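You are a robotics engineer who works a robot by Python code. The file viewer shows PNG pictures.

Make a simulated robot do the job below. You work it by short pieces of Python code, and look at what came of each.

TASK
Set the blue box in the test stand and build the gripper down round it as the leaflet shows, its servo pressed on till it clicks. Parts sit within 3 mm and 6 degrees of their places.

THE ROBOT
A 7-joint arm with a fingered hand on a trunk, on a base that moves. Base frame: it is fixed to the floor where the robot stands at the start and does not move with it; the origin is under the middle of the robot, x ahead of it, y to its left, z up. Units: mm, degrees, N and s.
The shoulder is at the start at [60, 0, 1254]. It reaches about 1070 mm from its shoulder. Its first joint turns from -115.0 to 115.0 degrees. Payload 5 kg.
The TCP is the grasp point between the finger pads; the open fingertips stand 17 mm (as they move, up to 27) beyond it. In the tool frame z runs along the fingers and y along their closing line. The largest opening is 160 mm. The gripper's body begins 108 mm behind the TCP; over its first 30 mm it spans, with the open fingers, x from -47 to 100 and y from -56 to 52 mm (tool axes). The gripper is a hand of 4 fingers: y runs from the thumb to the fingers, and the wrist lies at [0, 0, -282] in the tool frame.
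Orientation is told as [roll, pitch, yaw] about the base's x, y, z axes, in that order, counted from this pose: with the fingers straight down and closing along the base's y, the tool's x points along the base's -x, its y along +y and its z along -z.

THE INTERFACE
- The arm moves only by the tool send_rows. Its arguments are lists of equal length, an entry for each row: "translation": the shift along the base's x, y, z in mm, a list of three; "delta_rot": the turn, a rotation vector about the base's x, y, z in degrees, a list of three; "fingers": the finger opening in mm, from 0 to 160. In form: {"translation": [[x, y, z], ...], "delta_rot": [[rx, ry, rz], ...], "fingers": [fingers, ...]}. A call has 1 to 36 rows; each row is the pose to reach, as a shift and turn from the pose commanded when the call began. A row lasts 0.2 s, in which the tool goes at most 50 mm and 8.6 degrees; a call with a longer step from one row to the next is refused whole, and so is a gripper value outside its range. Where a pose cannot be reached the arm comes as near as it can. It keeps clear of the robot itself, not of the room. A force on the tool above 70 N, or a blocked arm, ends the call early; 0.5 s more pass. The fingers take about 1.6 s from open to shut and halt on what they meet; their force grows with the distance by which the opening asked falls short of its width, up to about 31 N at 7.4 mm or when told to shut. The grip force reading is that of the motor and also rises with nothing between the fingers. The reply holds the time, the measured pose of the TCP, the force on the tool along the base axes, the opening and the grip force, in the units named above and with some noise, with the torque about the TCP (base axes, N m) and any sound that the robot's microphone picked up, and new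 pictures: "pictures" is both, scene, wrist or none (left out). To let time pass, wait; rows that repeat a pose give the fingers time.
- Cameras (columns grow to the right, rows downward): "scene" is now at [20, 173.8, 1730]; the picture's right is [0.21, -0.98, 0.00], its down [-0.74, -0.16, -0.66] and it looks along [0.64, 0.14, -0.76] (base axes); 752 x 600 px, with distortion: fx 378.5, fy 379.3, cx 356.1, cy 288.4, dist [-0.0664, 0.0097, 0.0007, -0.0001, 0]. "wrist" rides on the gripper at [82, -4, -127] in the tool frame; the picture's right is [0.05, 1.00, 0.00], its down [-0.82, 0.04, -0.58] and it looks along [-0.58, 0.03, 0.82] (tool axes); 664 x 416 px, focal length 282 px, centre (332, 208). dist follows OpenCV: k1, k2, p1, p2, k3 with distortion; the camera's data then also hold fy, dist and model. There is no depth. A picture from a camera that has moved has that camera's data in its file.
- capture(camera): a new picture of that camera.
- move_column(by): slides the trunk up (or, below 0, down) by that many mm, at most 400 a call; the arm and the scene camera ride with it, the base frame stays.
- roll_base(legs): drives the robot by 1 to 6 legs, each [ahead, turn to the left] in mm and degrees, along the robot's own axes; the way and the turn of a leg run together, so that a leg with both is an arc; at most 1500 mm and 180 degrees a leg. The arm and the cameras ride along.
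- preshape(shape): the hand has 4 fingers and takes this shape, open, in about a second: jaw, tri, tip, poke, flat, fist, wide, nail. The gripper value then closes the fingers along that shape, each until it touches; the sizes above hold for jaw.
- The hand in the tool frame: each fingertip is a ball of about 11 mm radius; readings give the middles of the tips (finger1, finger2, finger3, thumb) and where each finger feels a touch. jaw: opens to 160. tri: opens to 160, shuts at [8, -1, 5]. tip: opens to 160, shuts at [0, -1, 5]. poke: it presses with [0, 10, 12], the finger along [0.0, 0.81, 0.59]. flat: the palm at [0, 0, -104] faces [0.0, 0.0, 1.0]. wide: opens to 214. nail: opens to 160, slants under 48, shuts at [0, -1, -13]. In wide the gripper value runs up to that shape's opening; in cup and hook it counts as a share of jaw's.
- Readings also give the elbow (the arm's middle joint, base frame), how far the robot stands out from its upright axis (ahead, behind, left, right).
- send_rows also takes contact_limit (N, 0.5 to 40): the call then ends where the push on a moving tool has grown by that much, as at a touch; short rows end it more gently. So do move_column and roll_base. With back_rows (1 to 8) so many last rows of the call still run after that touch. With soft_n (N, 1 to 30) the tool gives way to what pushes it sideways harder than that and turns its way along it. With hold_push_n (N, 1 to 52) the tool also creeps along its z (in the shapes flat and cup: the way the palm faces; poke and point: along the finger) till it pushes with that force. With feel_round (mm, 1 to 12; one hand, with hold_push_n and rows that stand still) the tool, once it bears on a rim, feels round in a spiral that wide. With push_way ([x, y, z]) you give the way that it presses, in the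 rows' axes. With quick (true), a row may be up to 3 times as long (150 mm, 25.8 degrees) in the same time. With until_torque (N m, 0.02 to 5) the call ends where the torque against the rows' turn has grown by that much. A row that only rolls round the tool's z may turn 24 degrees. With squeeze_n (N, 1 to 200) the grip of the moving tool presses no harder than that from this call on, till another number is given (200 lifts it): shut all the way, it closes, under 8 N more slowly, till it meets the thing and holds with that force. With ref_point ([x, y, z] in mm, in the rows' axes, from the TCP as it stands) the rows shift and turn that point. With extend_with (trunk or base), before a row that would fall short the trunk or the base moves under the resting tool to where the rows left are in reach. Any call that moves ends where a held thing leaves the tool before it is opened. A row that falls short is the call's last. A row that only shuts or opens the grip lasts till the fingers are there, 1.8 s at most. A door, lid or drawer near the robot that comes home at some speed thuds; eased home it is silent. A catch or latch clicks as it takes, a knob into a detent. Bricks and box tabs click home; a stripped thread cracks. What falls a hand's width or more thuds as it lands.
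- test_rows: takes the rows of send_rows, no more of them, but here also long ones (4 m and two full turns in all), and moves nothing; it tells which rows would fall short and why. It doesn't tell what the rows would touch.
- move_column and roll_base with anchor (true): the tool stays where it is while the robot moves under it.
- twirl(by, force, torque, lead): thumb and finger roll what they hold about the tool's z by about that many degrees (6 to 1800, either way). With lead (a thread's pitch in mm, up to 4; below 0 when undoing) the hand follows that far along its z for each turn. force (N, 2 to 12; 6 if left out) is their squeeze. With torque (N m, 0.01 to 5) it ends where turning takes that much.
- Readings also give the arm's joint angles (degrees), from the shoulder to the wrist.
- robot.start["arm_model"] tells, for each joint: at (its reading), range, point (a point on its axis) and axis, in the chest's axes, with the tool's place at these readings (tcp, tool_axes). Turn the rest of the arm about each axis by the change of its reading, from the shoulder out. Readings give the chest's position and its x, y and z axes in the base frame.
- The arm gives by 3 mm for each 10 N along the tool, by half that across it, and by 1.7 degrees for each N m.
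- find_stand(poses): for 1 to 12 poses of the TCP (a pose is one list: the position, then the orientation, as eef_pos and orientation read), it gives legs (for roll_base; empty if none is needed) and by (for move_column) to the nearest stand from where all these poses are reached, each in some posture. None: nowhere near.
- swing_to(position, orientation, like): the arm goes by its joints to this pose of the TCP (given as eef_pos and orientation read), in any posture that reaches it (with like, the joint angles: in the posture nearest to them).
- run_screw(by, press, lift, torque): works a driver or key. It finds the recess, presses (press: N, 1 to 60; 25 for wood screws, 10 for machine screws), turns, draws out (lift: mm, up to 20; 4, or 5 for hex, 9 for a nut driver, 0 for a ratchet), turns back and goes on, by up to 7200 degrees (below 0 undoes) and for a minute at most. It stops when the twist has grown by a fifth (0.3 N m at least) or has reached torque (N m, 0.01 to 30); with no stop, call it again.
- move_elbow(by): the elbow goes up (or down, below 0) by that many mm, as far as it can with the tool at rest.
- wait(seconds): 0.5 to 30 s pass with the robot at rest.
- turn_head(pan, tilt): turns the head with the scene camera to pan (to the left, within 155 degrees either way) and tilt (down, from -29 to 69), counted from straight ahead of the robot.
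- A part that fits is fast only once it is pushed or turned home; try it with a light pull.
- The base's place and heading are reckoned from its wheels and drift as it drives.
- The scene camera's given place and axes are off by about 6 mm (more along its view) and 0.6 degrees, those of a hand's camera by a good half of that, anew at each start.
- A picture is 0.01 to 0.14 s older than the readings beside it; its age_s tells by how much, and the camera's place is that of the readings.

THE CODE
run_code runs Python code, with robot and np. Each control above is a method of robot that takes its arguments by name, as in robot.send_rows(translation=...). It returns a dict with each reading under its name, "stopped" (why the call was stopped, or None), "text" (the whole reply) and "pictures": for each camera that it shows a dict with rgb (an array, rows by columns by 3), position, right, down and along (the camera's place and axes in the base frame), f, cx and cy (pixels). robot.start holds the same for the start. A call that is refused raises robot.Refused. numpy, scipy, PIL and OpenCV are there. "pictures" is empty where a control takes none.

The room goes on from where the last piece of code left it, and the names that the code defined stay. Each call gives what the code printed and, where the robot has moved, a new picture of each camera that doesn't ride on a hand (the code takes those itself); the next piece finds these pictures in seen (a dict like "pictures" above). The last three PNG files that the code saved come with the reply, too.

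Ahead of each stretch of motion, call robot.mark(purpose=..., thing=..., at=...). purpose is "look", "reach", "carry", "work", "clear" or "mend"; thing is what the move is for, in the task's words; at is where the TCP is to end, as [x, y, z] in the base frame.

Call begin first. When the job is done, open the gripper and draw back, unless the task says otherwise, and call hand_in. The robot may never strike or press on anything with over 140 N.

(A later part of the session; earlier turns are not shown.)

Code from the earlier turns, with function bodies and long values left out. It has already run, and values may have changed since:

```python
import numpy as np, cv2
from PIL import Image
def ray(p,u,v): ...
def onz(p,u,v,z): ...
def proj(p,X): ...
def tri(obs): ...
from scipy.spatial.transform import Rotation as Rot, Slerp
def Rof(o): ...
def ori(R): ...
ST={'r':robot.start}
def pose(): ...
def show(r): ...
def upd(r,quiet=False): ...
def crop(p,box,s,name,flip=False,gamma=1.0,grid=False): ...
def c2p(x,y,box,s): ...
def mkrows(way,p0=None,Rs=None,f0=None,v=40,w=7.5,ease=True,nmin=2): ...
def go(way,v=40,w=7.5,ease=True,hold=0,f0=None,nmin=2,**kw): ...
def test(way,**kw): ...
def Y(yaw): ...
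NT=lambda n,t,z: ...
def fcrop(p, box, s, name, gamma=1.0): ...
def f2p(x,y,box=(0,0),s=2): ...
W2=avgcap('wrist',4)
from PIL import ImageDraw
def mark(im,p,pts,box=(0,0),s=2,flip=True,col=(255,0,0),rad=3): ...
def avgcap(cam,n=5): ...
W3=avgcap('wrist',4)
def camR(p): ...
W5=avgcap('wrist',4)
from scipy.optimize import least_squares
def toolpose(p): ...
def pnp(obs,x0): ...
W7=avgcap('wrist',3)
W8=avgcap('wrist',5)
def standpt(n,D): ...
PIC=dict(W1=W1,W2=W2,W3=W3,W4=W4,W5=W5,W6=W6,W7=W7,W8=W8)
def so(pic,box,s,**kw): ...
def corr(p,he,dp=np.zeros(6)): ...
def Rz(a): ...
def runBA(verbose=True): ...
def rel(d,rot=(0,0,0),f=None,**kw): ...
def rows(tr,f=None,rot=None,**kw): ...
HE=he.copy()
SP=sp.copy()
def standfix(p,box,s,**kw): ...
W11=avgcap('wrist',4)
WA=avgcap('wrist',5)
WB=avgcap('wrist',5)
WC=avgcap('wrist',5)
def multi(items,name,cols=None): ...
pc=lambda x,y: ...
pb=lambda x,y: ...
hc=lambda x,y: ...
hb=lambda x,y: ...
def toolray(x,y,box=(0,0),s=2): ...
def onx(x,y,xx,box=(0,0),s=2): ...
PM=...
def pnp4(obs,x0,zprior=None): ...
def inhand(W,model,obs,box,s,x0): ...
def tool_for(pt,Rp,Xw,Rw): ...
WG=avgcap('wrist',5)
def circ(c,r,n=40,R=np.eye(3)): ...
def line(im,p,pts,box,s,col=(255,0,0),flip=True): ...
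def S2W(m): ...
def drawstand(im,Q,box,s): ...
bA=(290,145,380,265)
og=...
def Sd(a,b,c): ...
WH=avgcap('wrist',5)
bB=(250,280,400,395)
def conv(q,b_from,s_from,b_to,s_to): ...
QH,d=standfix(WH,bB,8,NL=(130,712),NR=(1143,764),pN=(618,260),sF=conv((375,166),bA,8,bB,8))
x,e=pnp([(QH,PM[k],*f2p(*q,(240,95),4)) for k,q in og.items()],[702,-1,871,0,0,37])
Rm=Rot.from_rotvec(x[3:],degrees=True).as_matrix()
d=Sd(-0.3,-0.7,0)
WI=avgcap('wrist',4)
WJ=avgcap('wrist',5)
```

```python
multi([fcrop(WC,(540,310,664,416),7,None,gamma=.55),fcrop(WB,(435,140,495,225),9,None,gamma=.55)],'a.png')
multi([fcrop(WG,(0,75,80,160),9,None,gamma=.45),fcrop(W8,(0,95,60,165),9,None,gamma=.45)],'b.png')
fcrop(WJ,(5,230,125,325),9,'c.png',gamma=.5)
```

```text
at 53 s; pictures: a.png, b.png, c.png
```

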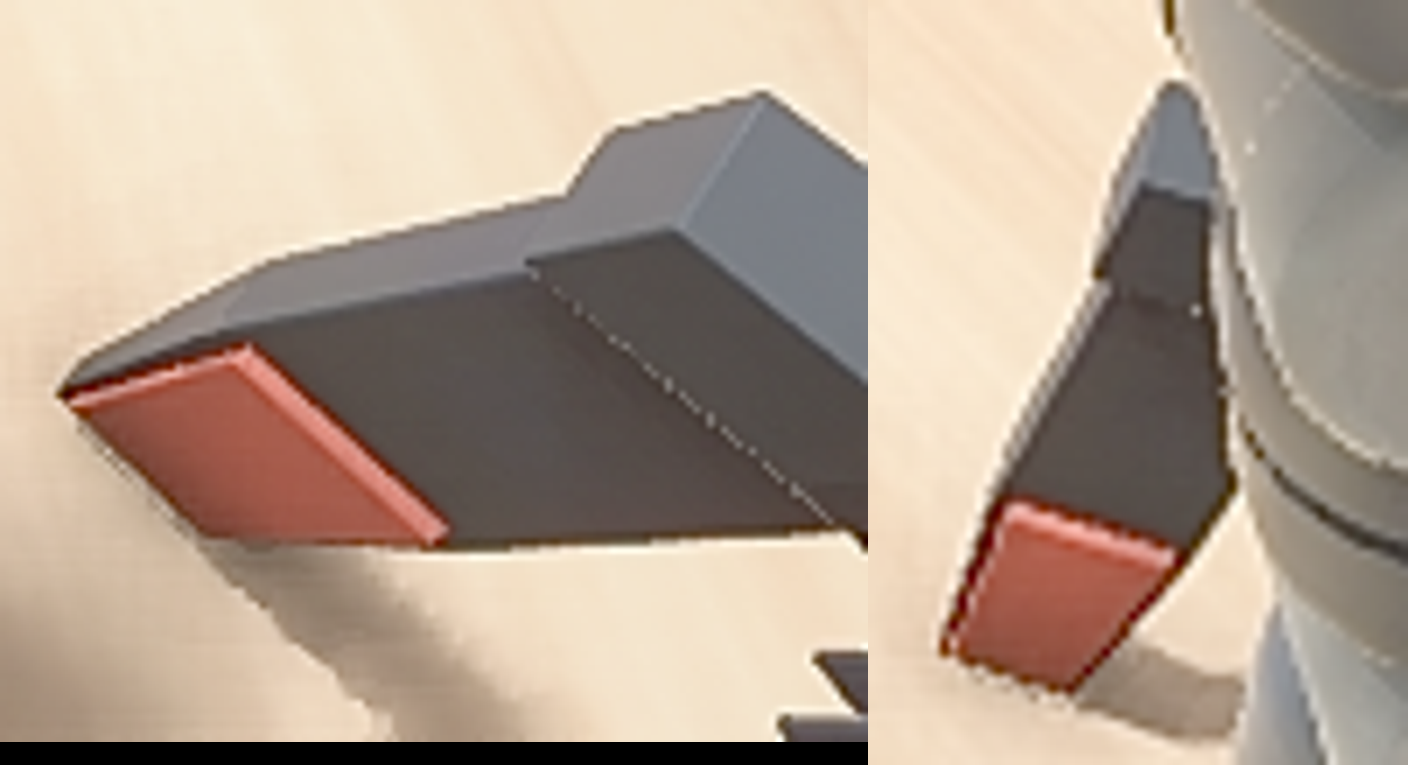

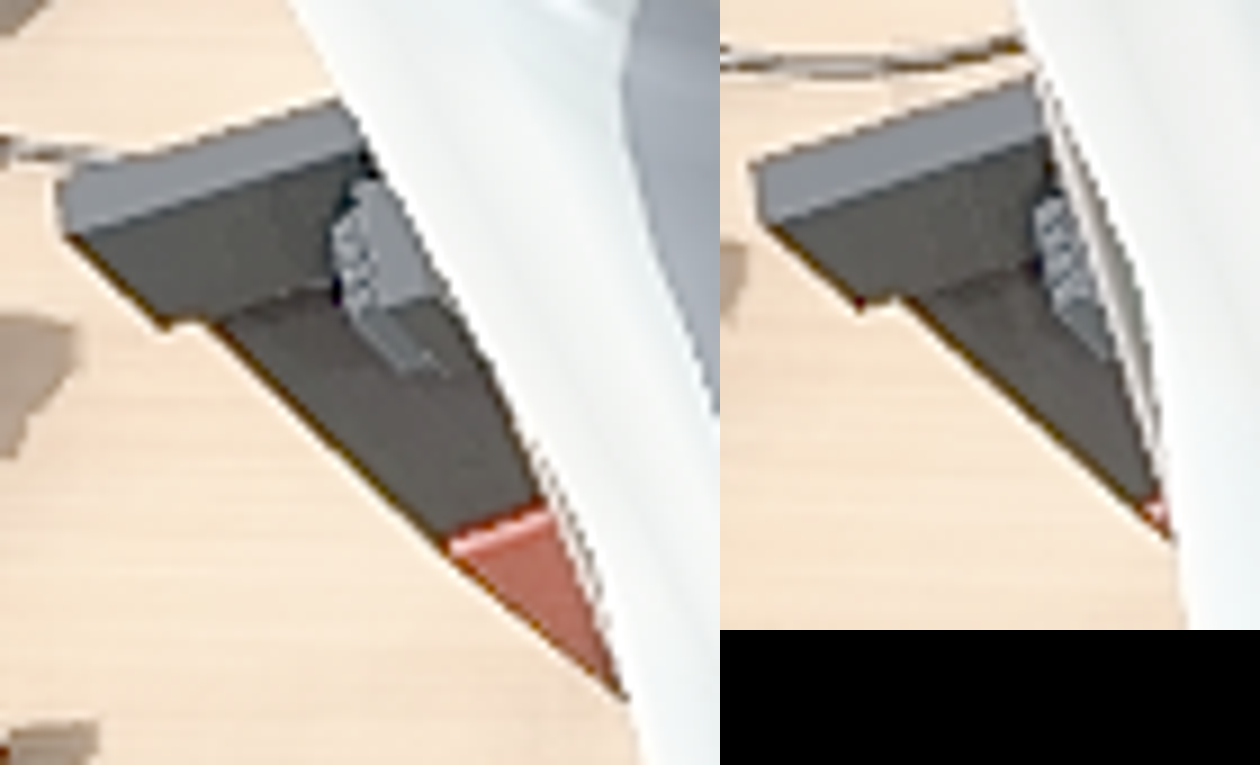

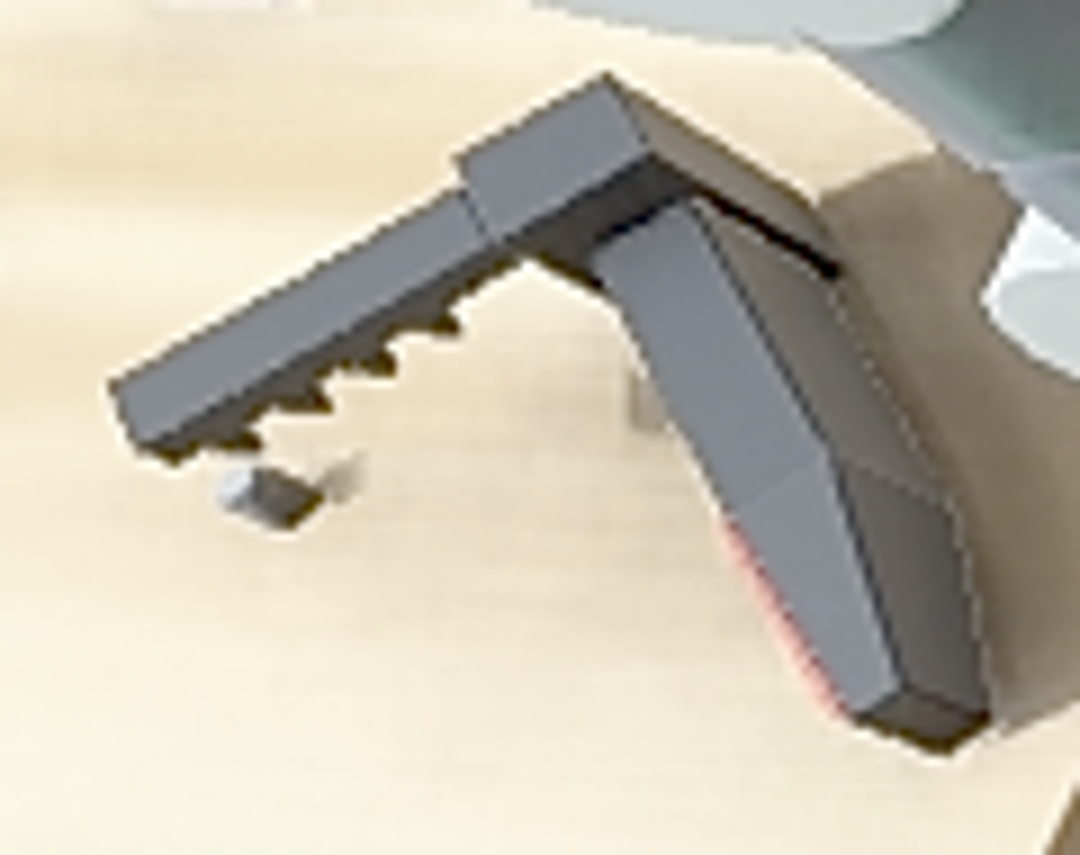

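```python
FN='hx0 hx1 hy0 hy1 hh rx ry rh sx sy sl tl tx0 tx1 ty'.split()
F0=np.array([-8,8,-14,20,16,45,15,10,6,10,40,66,-1,6,8.])
def fpt(n,F):
    hx0,hx1,hy0,hy1,hh,rx,ry,rh,sx,sy,sl,tl,tx0,tx1,ty=F
    if n[0]=='h': return np.array([{'o':hx0,'n':hx1}[n[1]],{'p':hy1,'m':hy0}[n[2]],{'t':hh,'b':0}[n[3]]])
    if n[0]=='r': return np.array([rx,{'p':hy1,'m':ry}[n[1]],{'t':rh,'b':0}[n[2]]])
    if n[0]=='s': return np.array([{'o':-sx,'n':sx}[n[1]],{'p':sy,'m':-sy}[n[2]],{'0':0,'1':-sl}[n[3]]])
    if n[0]=='t': return np.array([{'o':tx0,'n':tx1}[n[1]],{'p':ty,'m':-ty}[n[2]],-tl])
PIC.update(WA=WA,WB=WB,WC=WC,WG=WG,W11=W11,WJ=WJ)
FO=[]
def fo(i,pic,box,s,off=0,**kw):
    for n,q in kw.items(): FO.append((i,pic,n,*f2p(q[0]-off,q[1],box,s)))
fo(0,'WA',(220,205),9,600,hnpt=(1026,110),hopt=(1168,88),hopb=(1183,198),hnpb=(1030,221),homb=(1219,331),rpt=(700,192),rpb=(703,280),snp0=(1078,258),sop0=(1172,248),sop1=(1215,608),tnp=(1151,915),top=(1200,907),tom=(1220,940),tnm=(1172,952))
fo(0,'WB',(305,305),8,0,hnpt=(515,197),hopt=(688,252),hopb=(660,415),hnpb=(481,356),rpt=(146,128),rpb=(115,240))
fo(0,'WG',(0,205),8,800,hnpt=(925,187),hopt=(1082,106),hopb=(1117,183),hnpb=(955,265),homb=(1335,308),sop0=(1157,227),snp0=(1062,278),sop1=(1272,458),snp1=(1172,513),som1=(1408,526),top=(1332,684),tnp=(1280,712),tom=(1434,722),tnm=(1383,755))
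fo(0,'W8',(0,230),8,0,hnpt=(140,177),hopt=(295,95),hopb=(333,172),hnpb=(170,257),homb=(543,274),sop0=(372,208),snp0=(278,262),sop1=(497,457),snp1=(398,511),som1=(630,505),top=(558,682),tnp=(507,713),tom=(657,708),tnm=(610,743))
fo(0,'WJ',(5,230),9,0,hnpt=(452,158),hopt=(608,72),hopb=(652,153),hnpb=(492,241),homb=(846,270),rpt=(108,385),rpb=(137,447),rmb=(177,466),sop0=(690,196),snp0=(595,250),sop1=(829,447),snp1=(730,508),som1=(952,503),top=(902,688),tnp=(852,717),tom=(992,720),tnm=(946,755))
fo(1,'WA',(280,65),10,0,homt=(152,130),hopt=(431,123),hnmt=(158,208),hnpt=(438,200),hnmb=(167,305),rpt=(452,398),rmt=(410,400),rpb=(456,468),rmb=(413,472),tnm=(250,730),tnp=(362,728))
fo(1,'WC',(540,310),7,0,homt=(764,91),hnmt=(678,229),homb=(613,131),hnmb=(526,261),som1=(272,262),snm1=(212,330),tnm=(57,397))
fo(1,'WB',(435,140),9,868,homt=(1166,82),hnmt=(1142,182),hnmb=(1096,277),tnm=(940,652),snp1=(1236,483))
fo(1,'WG',(0,75),9,0,homt=(56,183),hnmt=(66,236),hnmb=(165,331),tnm=(627,700))
fo(1,'W8',(0,95),9,720,homt=(750,163),hnmt=(762,225),hnmb=(860,312))
names=sorted(set(o[1] for o in FO))
R_ly=Rz(165)@Rot.from_euler('x',90,degrees=True).as_matrix()
def res(x):
    F=x[:15]; ps=x[15:27].reshape(2,6); dp=x[27:].reshape(-1,6)
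    Q={n:corr(PIC[n],HE,dp[i]) for i,n in enumerate(names)}
    Rs=[Rot.from_rotvec(q[3:],degrees=True).as_matrix() for q in ps]
    o=[(proj(Q[pn],ps[i][:3]+Rs[i]@fpt(n,F))[0]-[u,v])/0.35 for i,pn,n,u,v in FO]
    o.append((dp/np.array([1.2,1.2,1.2,.15,.15,.15])).ravel())
    return np.concatenate(o)
x0=np.r_[F0,565,235,765,Rot.from_matrix(R_ly).as_rotvec(degrees=True),625,395,810,0,0,-110,np.zeros(6*len(names))]
s_=least_squares(res,x0); FD=s_.x[:15]; sd=np.sqrt(np.diag(np.linalg.inv(s_.jac.T@s_.jac)))
print({n:(round(a,1),round(b,1)) for n,a,b in zip(FN,FD.tolist(),sd.tolist())},np.sqrt(np.mean(s_.fun**2)))
FP=[]
np.set_printoptions(precision=3)
for q in s_.x[15:27].reshape(2,6):
    Rm=Rot.from_rotvec(q[3:],degrees=True).as_matrix(); FP.append((q[:3],Rm)); print(q[:3],Rot.from_matrix(Rm).as_euler('xyz',degrees=True),'\n',Rm)
    print({n:(q[:3]+Rm@fpt(n,FD)).round(1).tolist() for n in('homt','homb','tnm','tom','tnp','som1','rpt')})
np.set_printoptions(precision=1)
for n,d in zip(names,s_.x[27:].reshape(-1,6)): print(n,d)
```

```text
{'hx0': (-6.8, 0.1), 'hx1': (8.6, 0.1), 'hy0': (-13.0, 0.2), 'hy1': (20.0, 0.2), 'hh': (13.0, 0.1), 'rx': (41.5, 0.2), 'ry': (14.7, 0.3), 'rh': (9.4, 0.2), 'sx': (4.7, 0.1), 'sy': (11.0, 0.1), 'sl': (38.7, 0.2), 'tl': (67.2, 0.3), 'tx0': (0.5, 0.2), 'tx1': (5.5, 0.1), 'ty': (7.9, 0.1)} 1.7438445753856315
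[553.963 229.939 765.108] [ 85.159  -0.526 174.125] 
 [[-0.995  0.     0.103]
 [ 0.102 -0.085  0.991]
 [ 0.009  0.996  0.084]]
{'homt': [562.1, 243.2, 753.2], 'homb': [560.7, 230.3, 752.1], 'tnm': [541.6, 164.6, 751.6], 'tom': [546.6, 164.1, 751.6], 'tnp': [541.6, 163.2, 767.4], 'som1': [554.6, 192.0, 750.8], 'rpt': [513.6, 241.8, 786.2]}
[625.068 391.394 810.81 ] [   0.828    0.382 -102.12 ] 
 [[-0.21   0.978 -0.016]
 [-0.978 -0.21  -0.003]
 [-0.007  0.014  1.   ]]
{'homt': [613.6, 400.7, 823.7], 'homb': [613.8, 400.8, 810.7], 'tnm': [617.2, 387.9, 743.5], 'tom': [618.3, 392.8, 743.5], 'tnp': [632.7, 384.6, 743.7], 'som1': [615.9, 398.4, 772.0], 'rpt': [635.7, 346.6, 820.3]}
W8 [ 0.4  0.7 -0.5 -0.  -0.  -0. ]
WA [-1.2 -0.9  1.7  0.1 -0.2 -0. ]
WB [ 0.2 -0.3  1.6 -0.2  0.3 -0.1]
WC [ 0.5  0.5 -1.6  0.2 -0.   0.1]
WG [ 0.4  0.3 -0.6  0.  -0.  -0.1]
WJ [-0.2 -0.3 -0.6 -0.1 -0.   0.1]
at 53 s; pictures: none, as the robot has not moved
```

```python
def rect(p,quad,Wd=150,Hd=90,k=9,gamma=0.6,pad=5):
    src=np.float32([f2p(*q) for q in quad]); dst=np.float32([(pad,pad),(Wd+pad,pad),(Wd+pad,Hd+pad),(pad,Hd+pad)])*k
    Hm=cv2.getPerspectiveTransform(src,dst); a=(255*(p['rgb']/255.)**gamma).astype(np.uint8)
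    return Image.fromarray(cv2.warpPerspective(a,Hm,((Wd+2*pad)*k,(Hd+2*pad)*k),flags=cv2.INTER_CUBIC))
q2=[(2*(195+x/6),2*y/6) for x,y in [(937,846),(1325,871),(1288,1091),(919,1064)]]
a=rect(W2,q2)
d_=ImageDraw.Draw(a)
for xx in range(-70,71,10): d_.line([((xx+80)*9,0),((xx+80)*9,60)],fill=(255,0,0)); d_.text(((xx+80)*9+3,62),str(xx),fill=(255,0,0))
a.save('a.png')
multi([fcrop(W7,(545,85,664,225),7,None,gamma=.45),fcrop(W3,(375,90,485,180),8,None,gamma=.6)],'b.png')
multi([fcrop(W5,(212,65,290,155),9,None,gamma=.9),fcrop(W2,(350,12,430,105),9,None,gamma=.7)],'c.png')
```

```text
at 53 s; pictures: a.png, b.png, c.png
```

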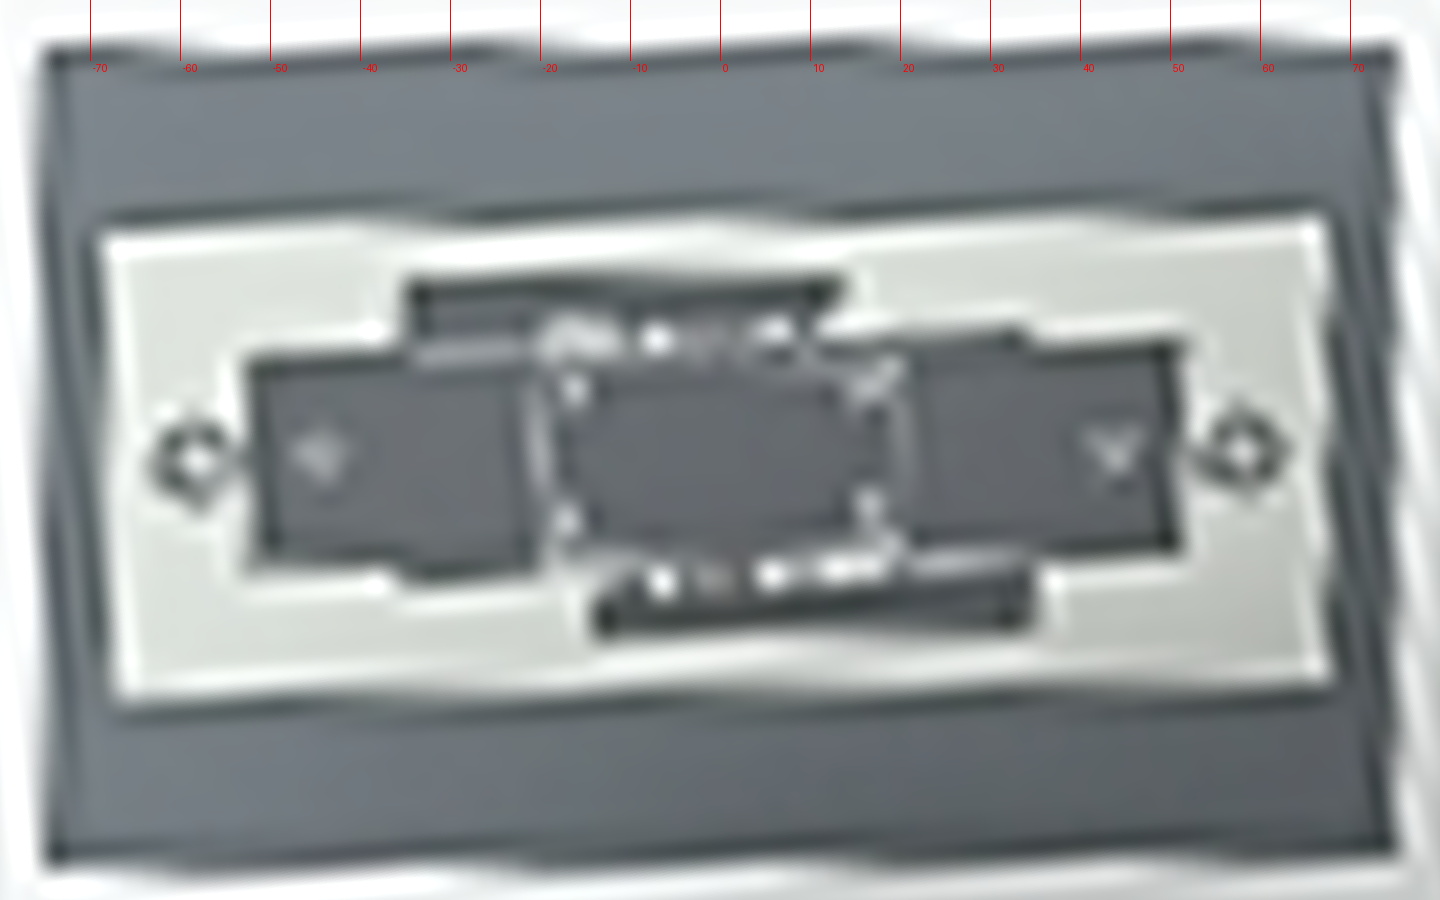

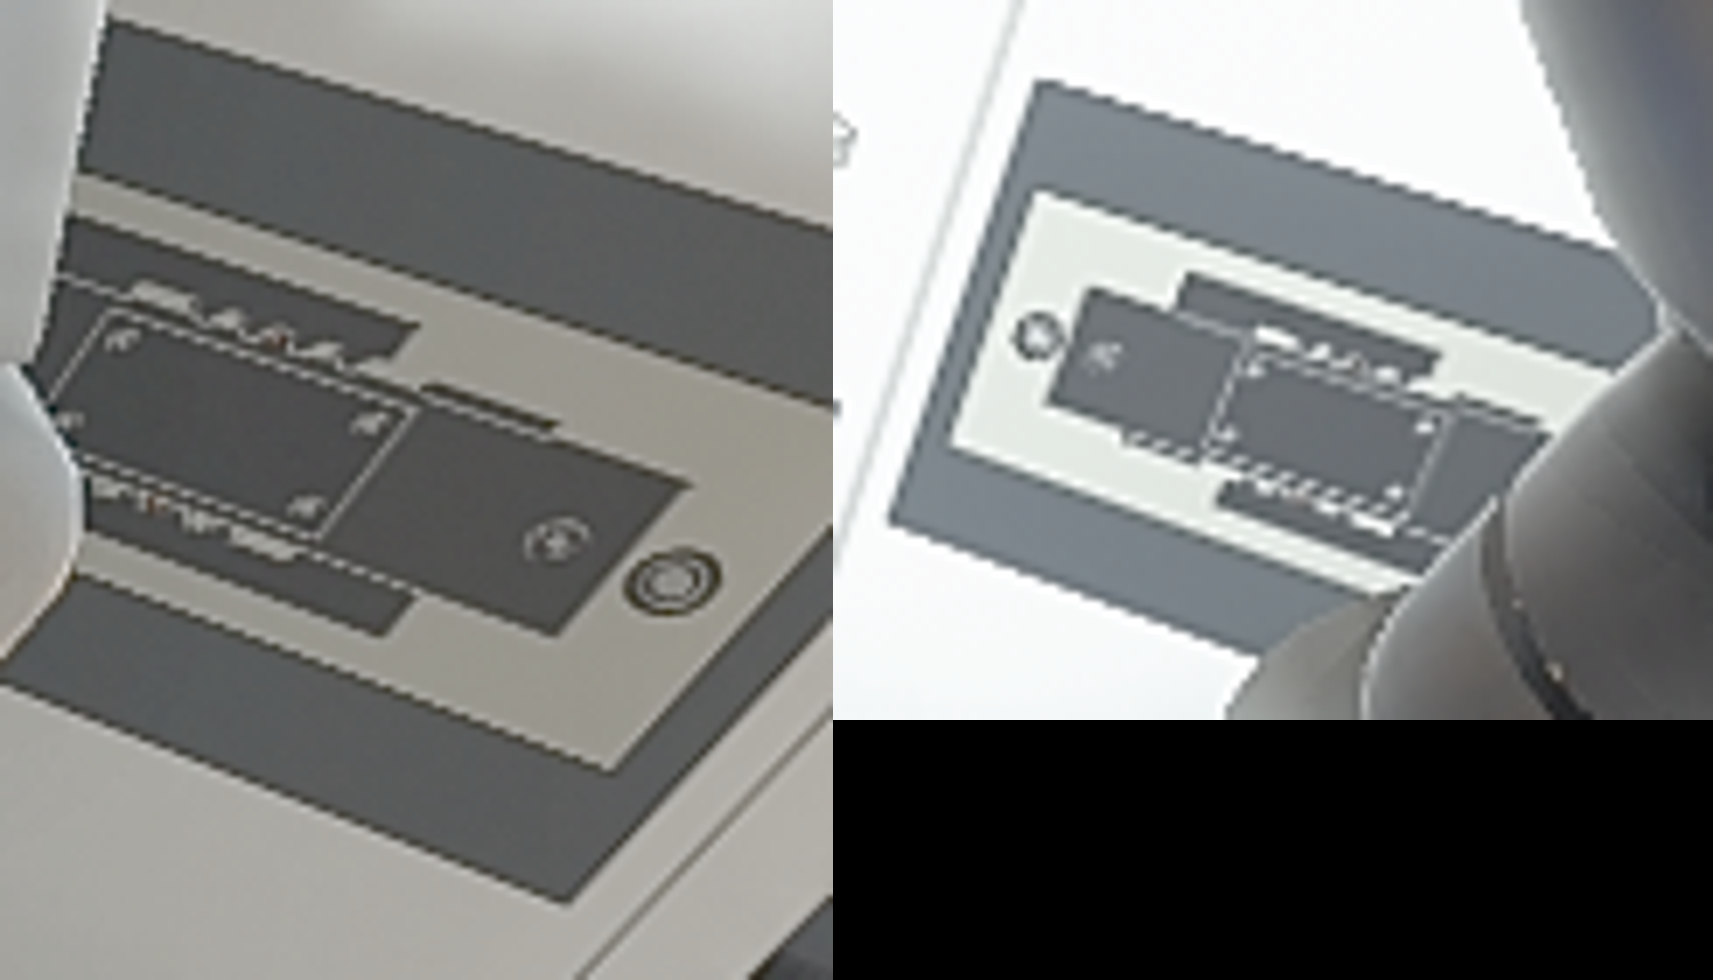

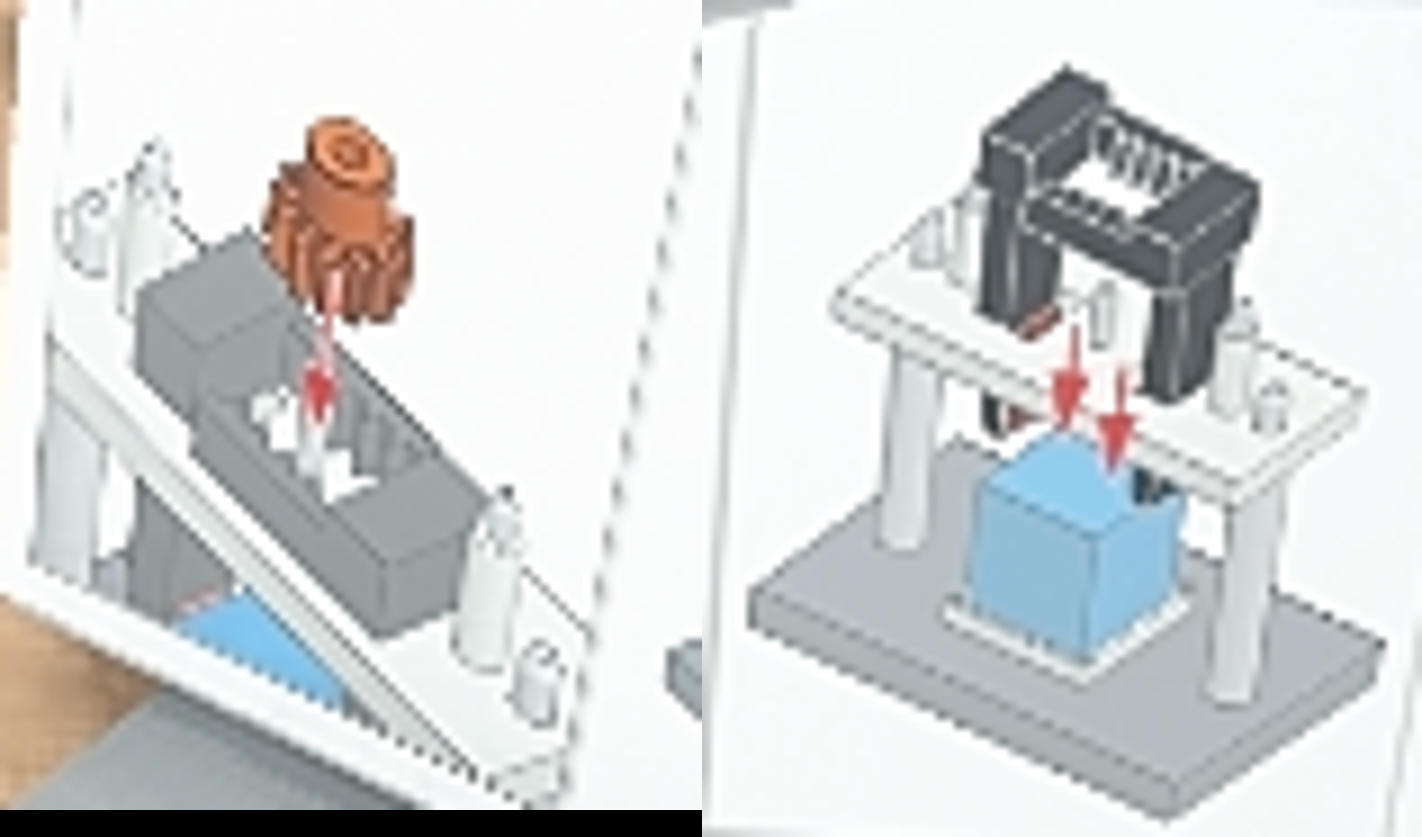

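```python
FM={n:fpt(n,FD) for n in ['h'+a+b+c for a in'on' for b in'pm' for c in'tb']+['r'+b+c for b in'pm' for c in'tb']+['s'+a+b+c for a in'on' for b in'pm' for c in'01']+['t'+a+b for a in'on' for b in'pm']}
FEDG=[['homt','hopt','hnpt','hnmt','homt'],['homb','hopb','hnpb','hnmb','homb'],['homt','homb'],['hopt','hopb'],['hnpt','hnpb'],['hnmt','hnmb'],['rpt','rmt','rmb','rpb','rpt'],['rpb','hnpb'],
 ['som0','som1','tom','top','sop1','sop0'],['snm0','snm1','tnm','tnp','snp1','snp0'],['tom','tnm'],['top','tnp']]
def drawf(im,Q,X,R,box,s,col=(0,255,0)):
    for e in FEDG: line(im,Q,[X+R@FM[n] for n in e],box,s,col)
    line(im,Q,[X+R@FM['rpt'],X+R@np.array([FD[1],FD[3],FD[7]])],box,s,col)
PINCH=np.array([0,-1.25,5.2])
def Rt_(axis,deg): return Rot.from_euler(axis,deg,degrees=True).as_matrix()
robot.mark(purpose='reach',thing='standing gripper finger',at=[628,389,824])
upd(robot.preshape(shape='tip')); ST['f']=160
X1,R1=FP[1]
Rg1=Y(78)@Rt_('x',-3)
print('finger side dz per 100',(Rg1@[0,100,0])[2])
Pg1=X1+R1@np.array([1.5,3.5,8.5])-Rg1@PINCH; print(Pg1,ori(Rg1))
r=go([([650,200,905],Y(58),110),(Pg1+[2,-25,58],Y(76)@Rt_('x',-3),70),(Pg1+[0,0,38],Rg1,62)],hold=1)
WK=avgcap('wrist',5); QK=corr(WK,HE)
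im=fcrop(WK,(0,0,664,416),2,None,gamma=.8); im.save('a.png')
bK=(270,205,400,350); im=fcrop(WK,bK,8,None,gamma=.5); im2=im.copy(); drawf(im2,QK,X1,R1,bK,8); multi([im,im2],'b.png')
```

```text
t 54.1 pos [683.3, 6.6, 902.7] ori [1.0, -1.0, 36.8] F [-0.8, -0.7, 0.5] M [-0.01, -0.03, -0.01] w 157.8 gf 0.1 stop None
finger side dz per 100 5.2335956242943835
[627.1 389.4 824.6] [ 3.  0. 78.]
t 57.2 pos [628.0, 388.3, 862.2] ori [3.1, -0.2, 77.8] F [0.3, -0.1, -0.9] M [0.02, -0.01, 0.01] w 55.9 gf 0.0 stop None
at 57 s; pictures: scene, a.png
```

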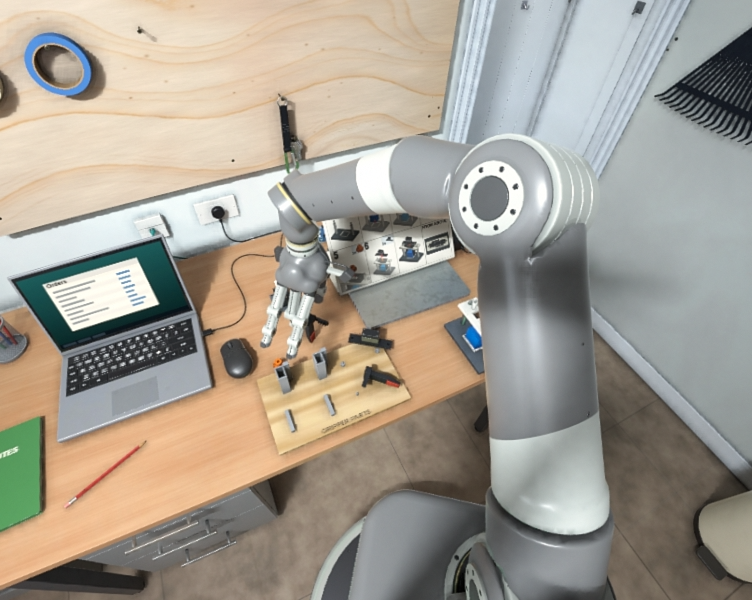

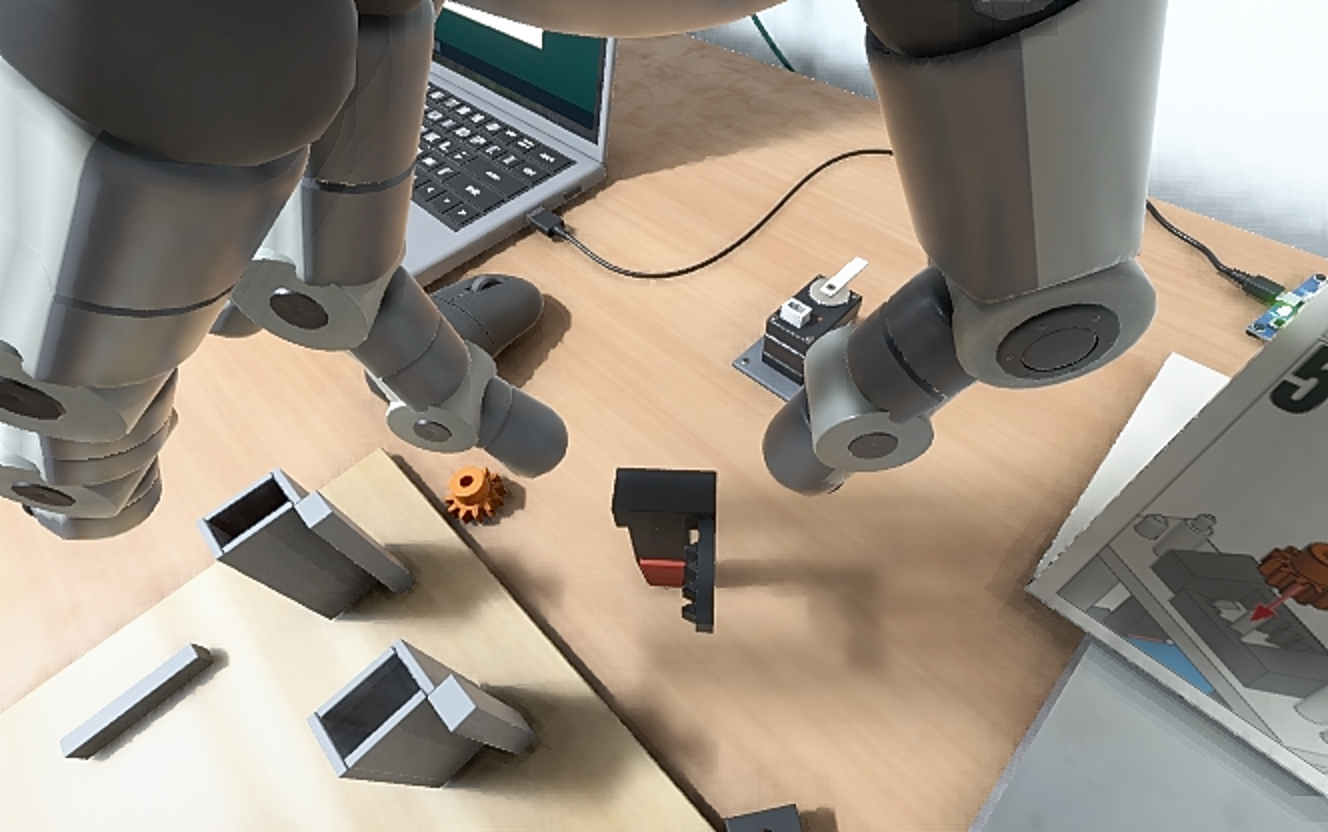

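```python
bK=(290,220,380,330); im=fcrop(WK,bK,10,None,gamma=.45); im2=im.copy(); drawf(im2,QK,X1,R1,bK,10); multi([im,im2],'b.png')
fcrop(WK,(90,215,280,400),6,'c.png',gamma=.9)
```

```text
at 57 s; pictures: b.png, c.png
```

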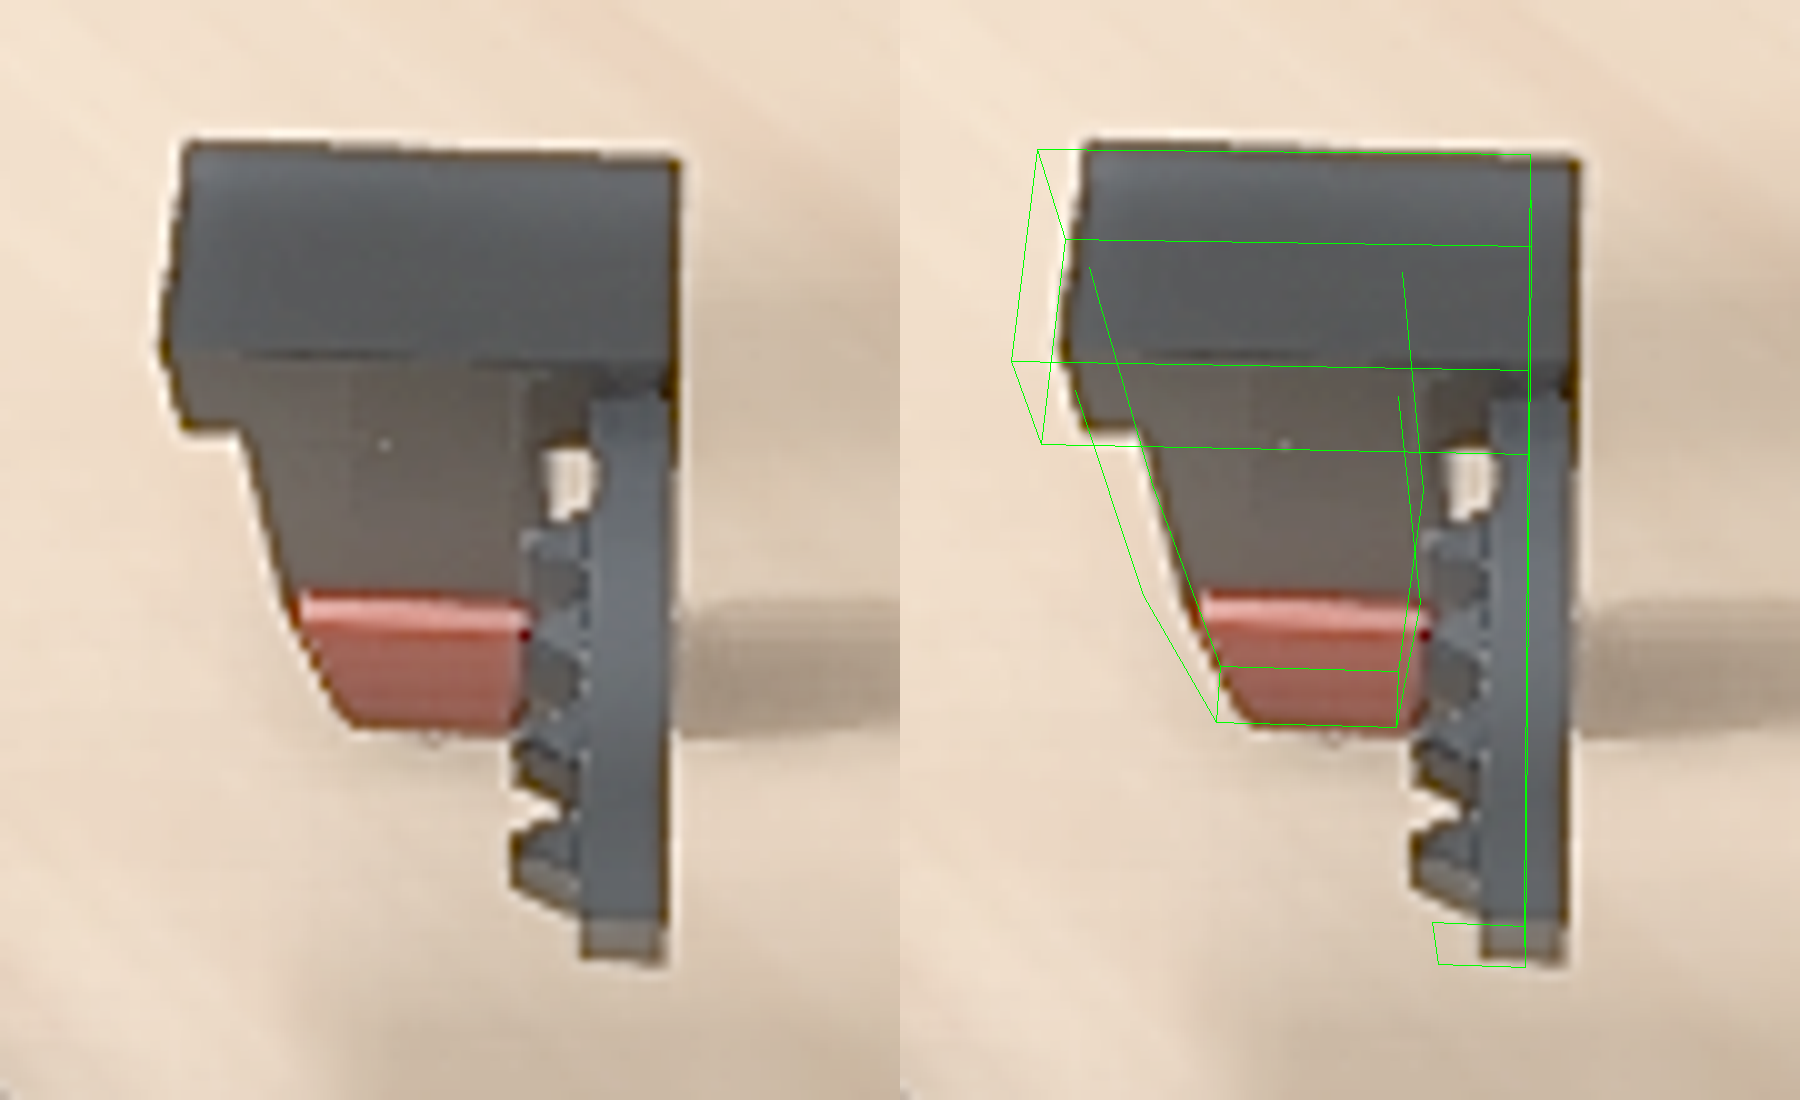

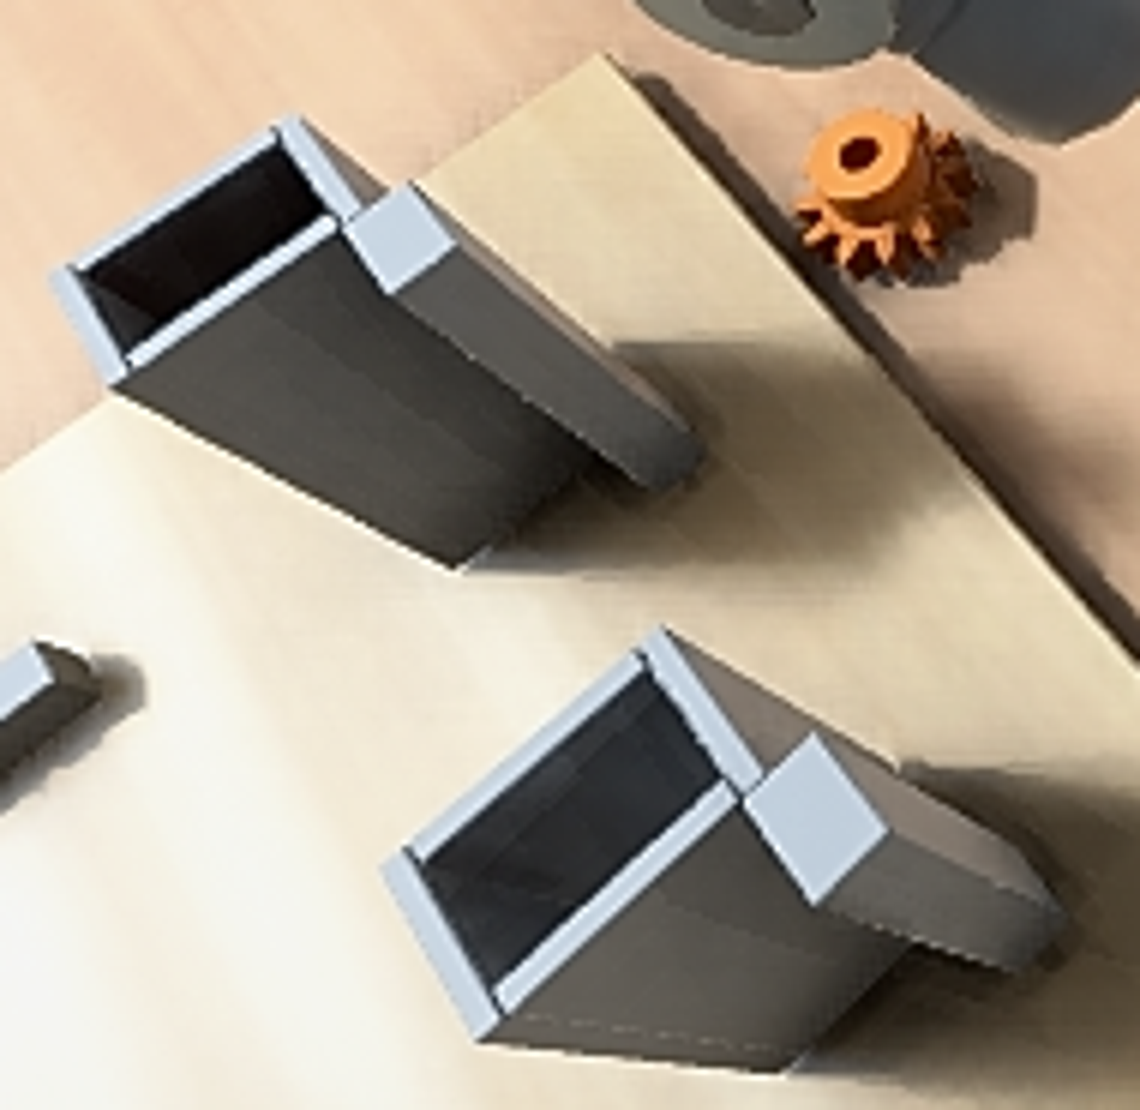

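```python
ok=dict(homt=(185,141),hopt=(682,158),hnmt=(158,350),hnpt=(678,370),hnmb=(183,431),rpt=(668,920),rmt=(580,918),rpb=(666,964),rmb=(582,960),tnm=(345,722))
x,e=pnp4([(QK,FM[k],*f2p(*q,bK,10)) for k,q in ok.items()],[625,391,811,-102],zprior=(811,1.5)); print(x,e)
X1,R1=x[:3],Rz(x[3])
Pt,Rt=toolpose(WK)
Rg1=Y(x[3]+180)@Rt_('x',-3); Pg1=X1+R1@np.array([1.5,3.5,8.3])-Rg1@PINCH; d=Pg1-Pt; print(d,ori(Rg1))
P,R=pose()
r=go([(P+[d[0],d[1],-12],Rg1,56),(P+d,Rg1,52)],v=10)
print(r['fingertips'])
WL=avgcap('wrist',5); QL=corr(WL,HE)
fcrop(WL,(0,0,664,416),2,'a.png',gamma=.8)
bL=(255,175,415,310); im=fcrop(WL,bL,9,None,gamma=.45); im.save('b.png')
```

```text
[ 628.1  391.3  810.6 -102.9] 0.2328763162039564
[  0.    1.  -36.7] [ 3.   0.  77.1]
t 58.8 pos [629.4, 389.6, 825.3] ori [3.0, 0.4, 77.4] F [0.8, 0.1, -0.5] M [0.01, 0.02, -0.01] w 53.4 gf 0.0 stop None
[[30.6, 124.3, -15.7], [-0.5, 37.1, 5.9], [-30.0, 125.1, -15.2], [0.0, -39.2, 4.5]]
at 59 s; pictures: scene, a.png, b.png
```

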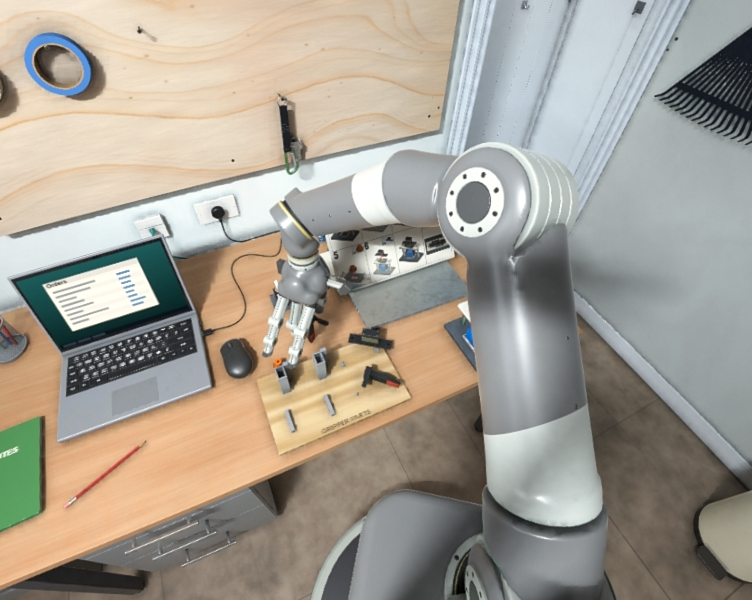

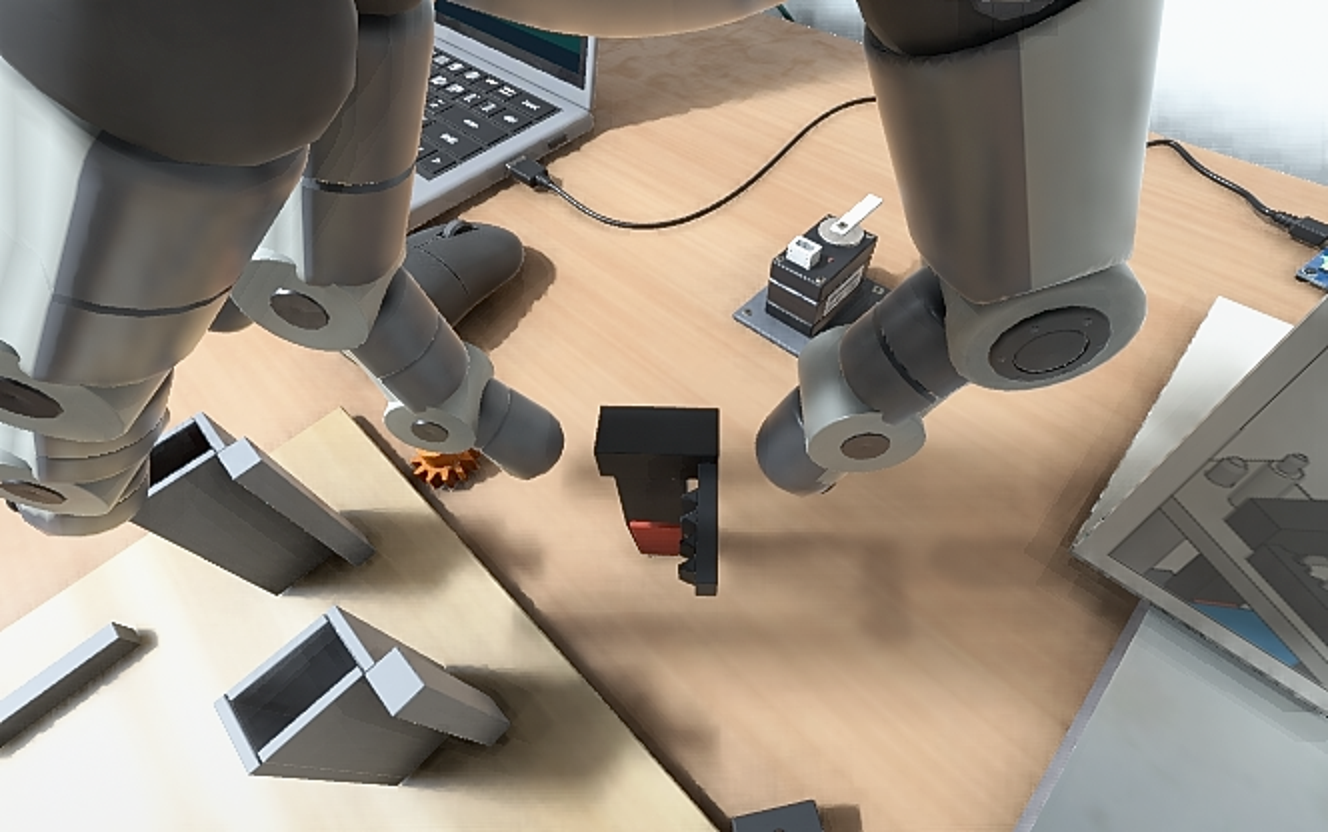

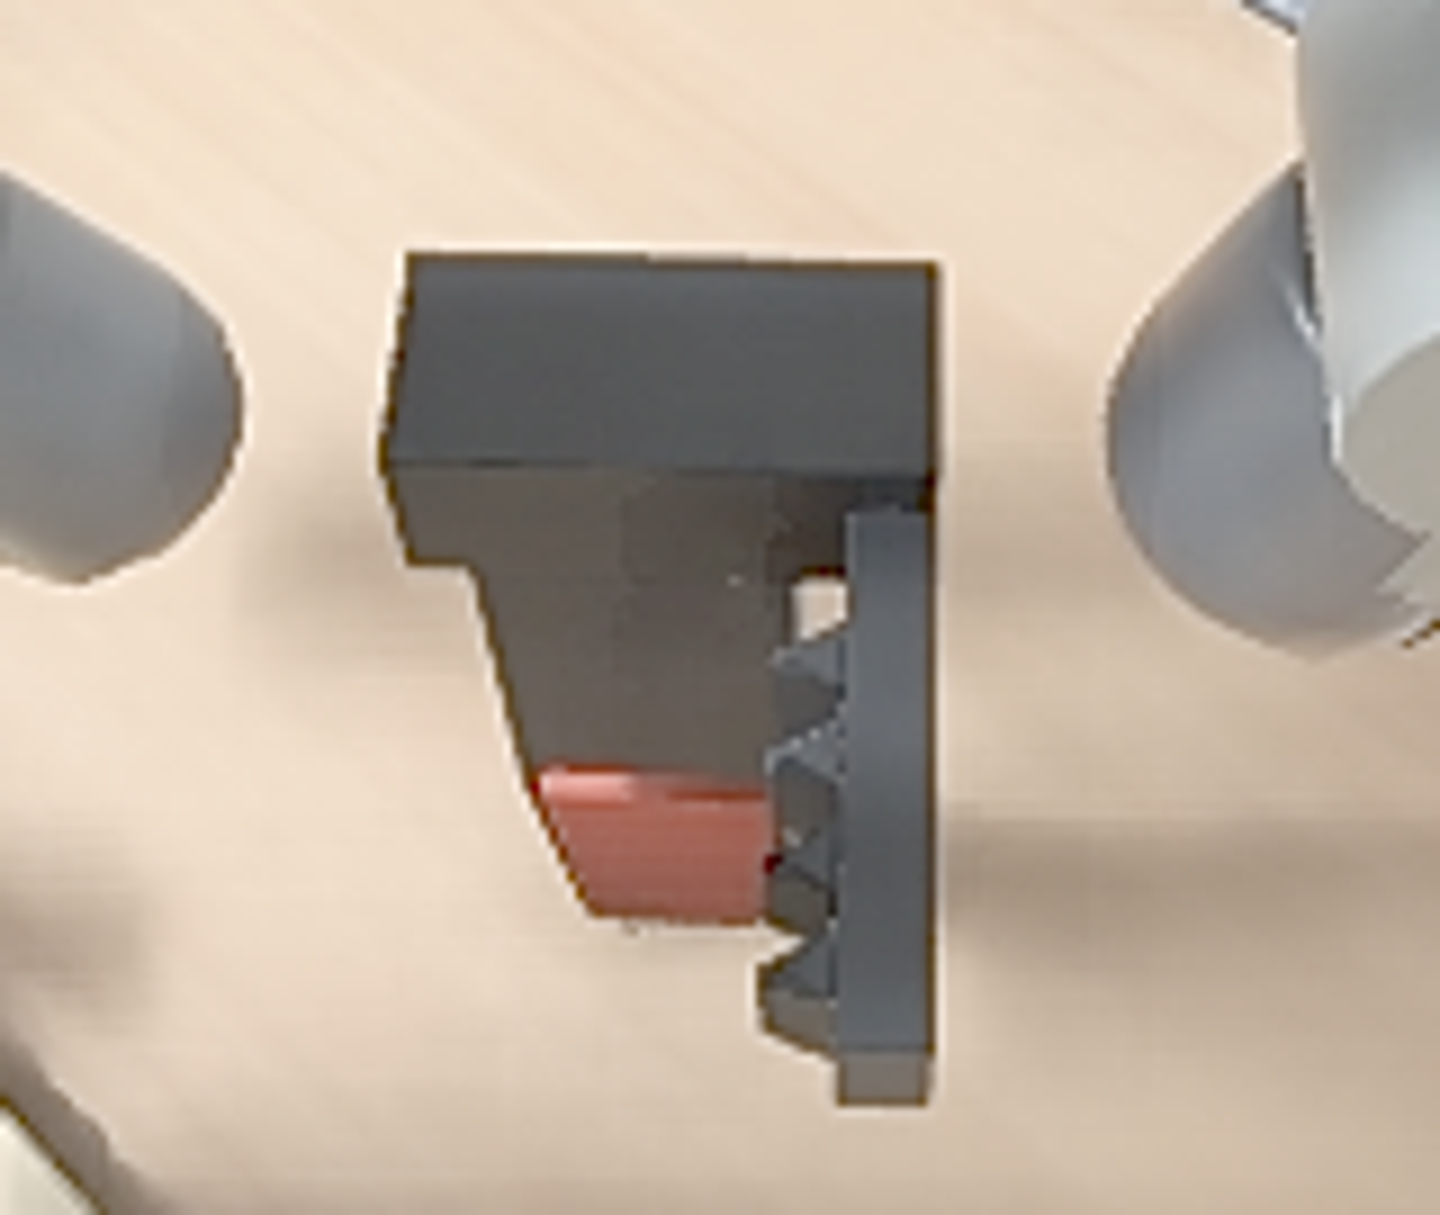

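```python
ol=dict(homt=(406,253),hopt=(940,264),hnmt=(378,461),hnpt=(937,474),hnmb=(408,563),rpt=(934,1051),rmt=(836,1050),rpb=(928,1105),rmb=(838,1104),tnm=(584,908))
x,e=pnp4([(QL,FM[k],*f2p(*q,bL,9)) for k,q in ol.items()],[625,391,811,-102]); print(x,e)
Pt,Rt=toolpose(WL); print('pinch in part frame',Rz(x[3]).T@(Pt+Rt@PINCH-x[:3]))
x,e=pnp4([(QL,FM[k],*f2p(*q,bL,9)) for k,q in ol.items()],[625,391,811,-102],zprior=(810.6,.3)); print(x,e)
print('pinch in part frame',Rz(x[3]).T@(Pt+Rt@PINCH-x[:3]))
```

```text
[ 626.3  391.7  811.1 -103. ] 0.2986382592313689
pinch in part frame [2.1 3.9 9. ]
[ 626.3  391.8  810.9 -103. ] 0.3029163286431223
pinch in part frame [2.3 3.9 9.2]
at 59 s; pictures: none, as the robot has not moved
```

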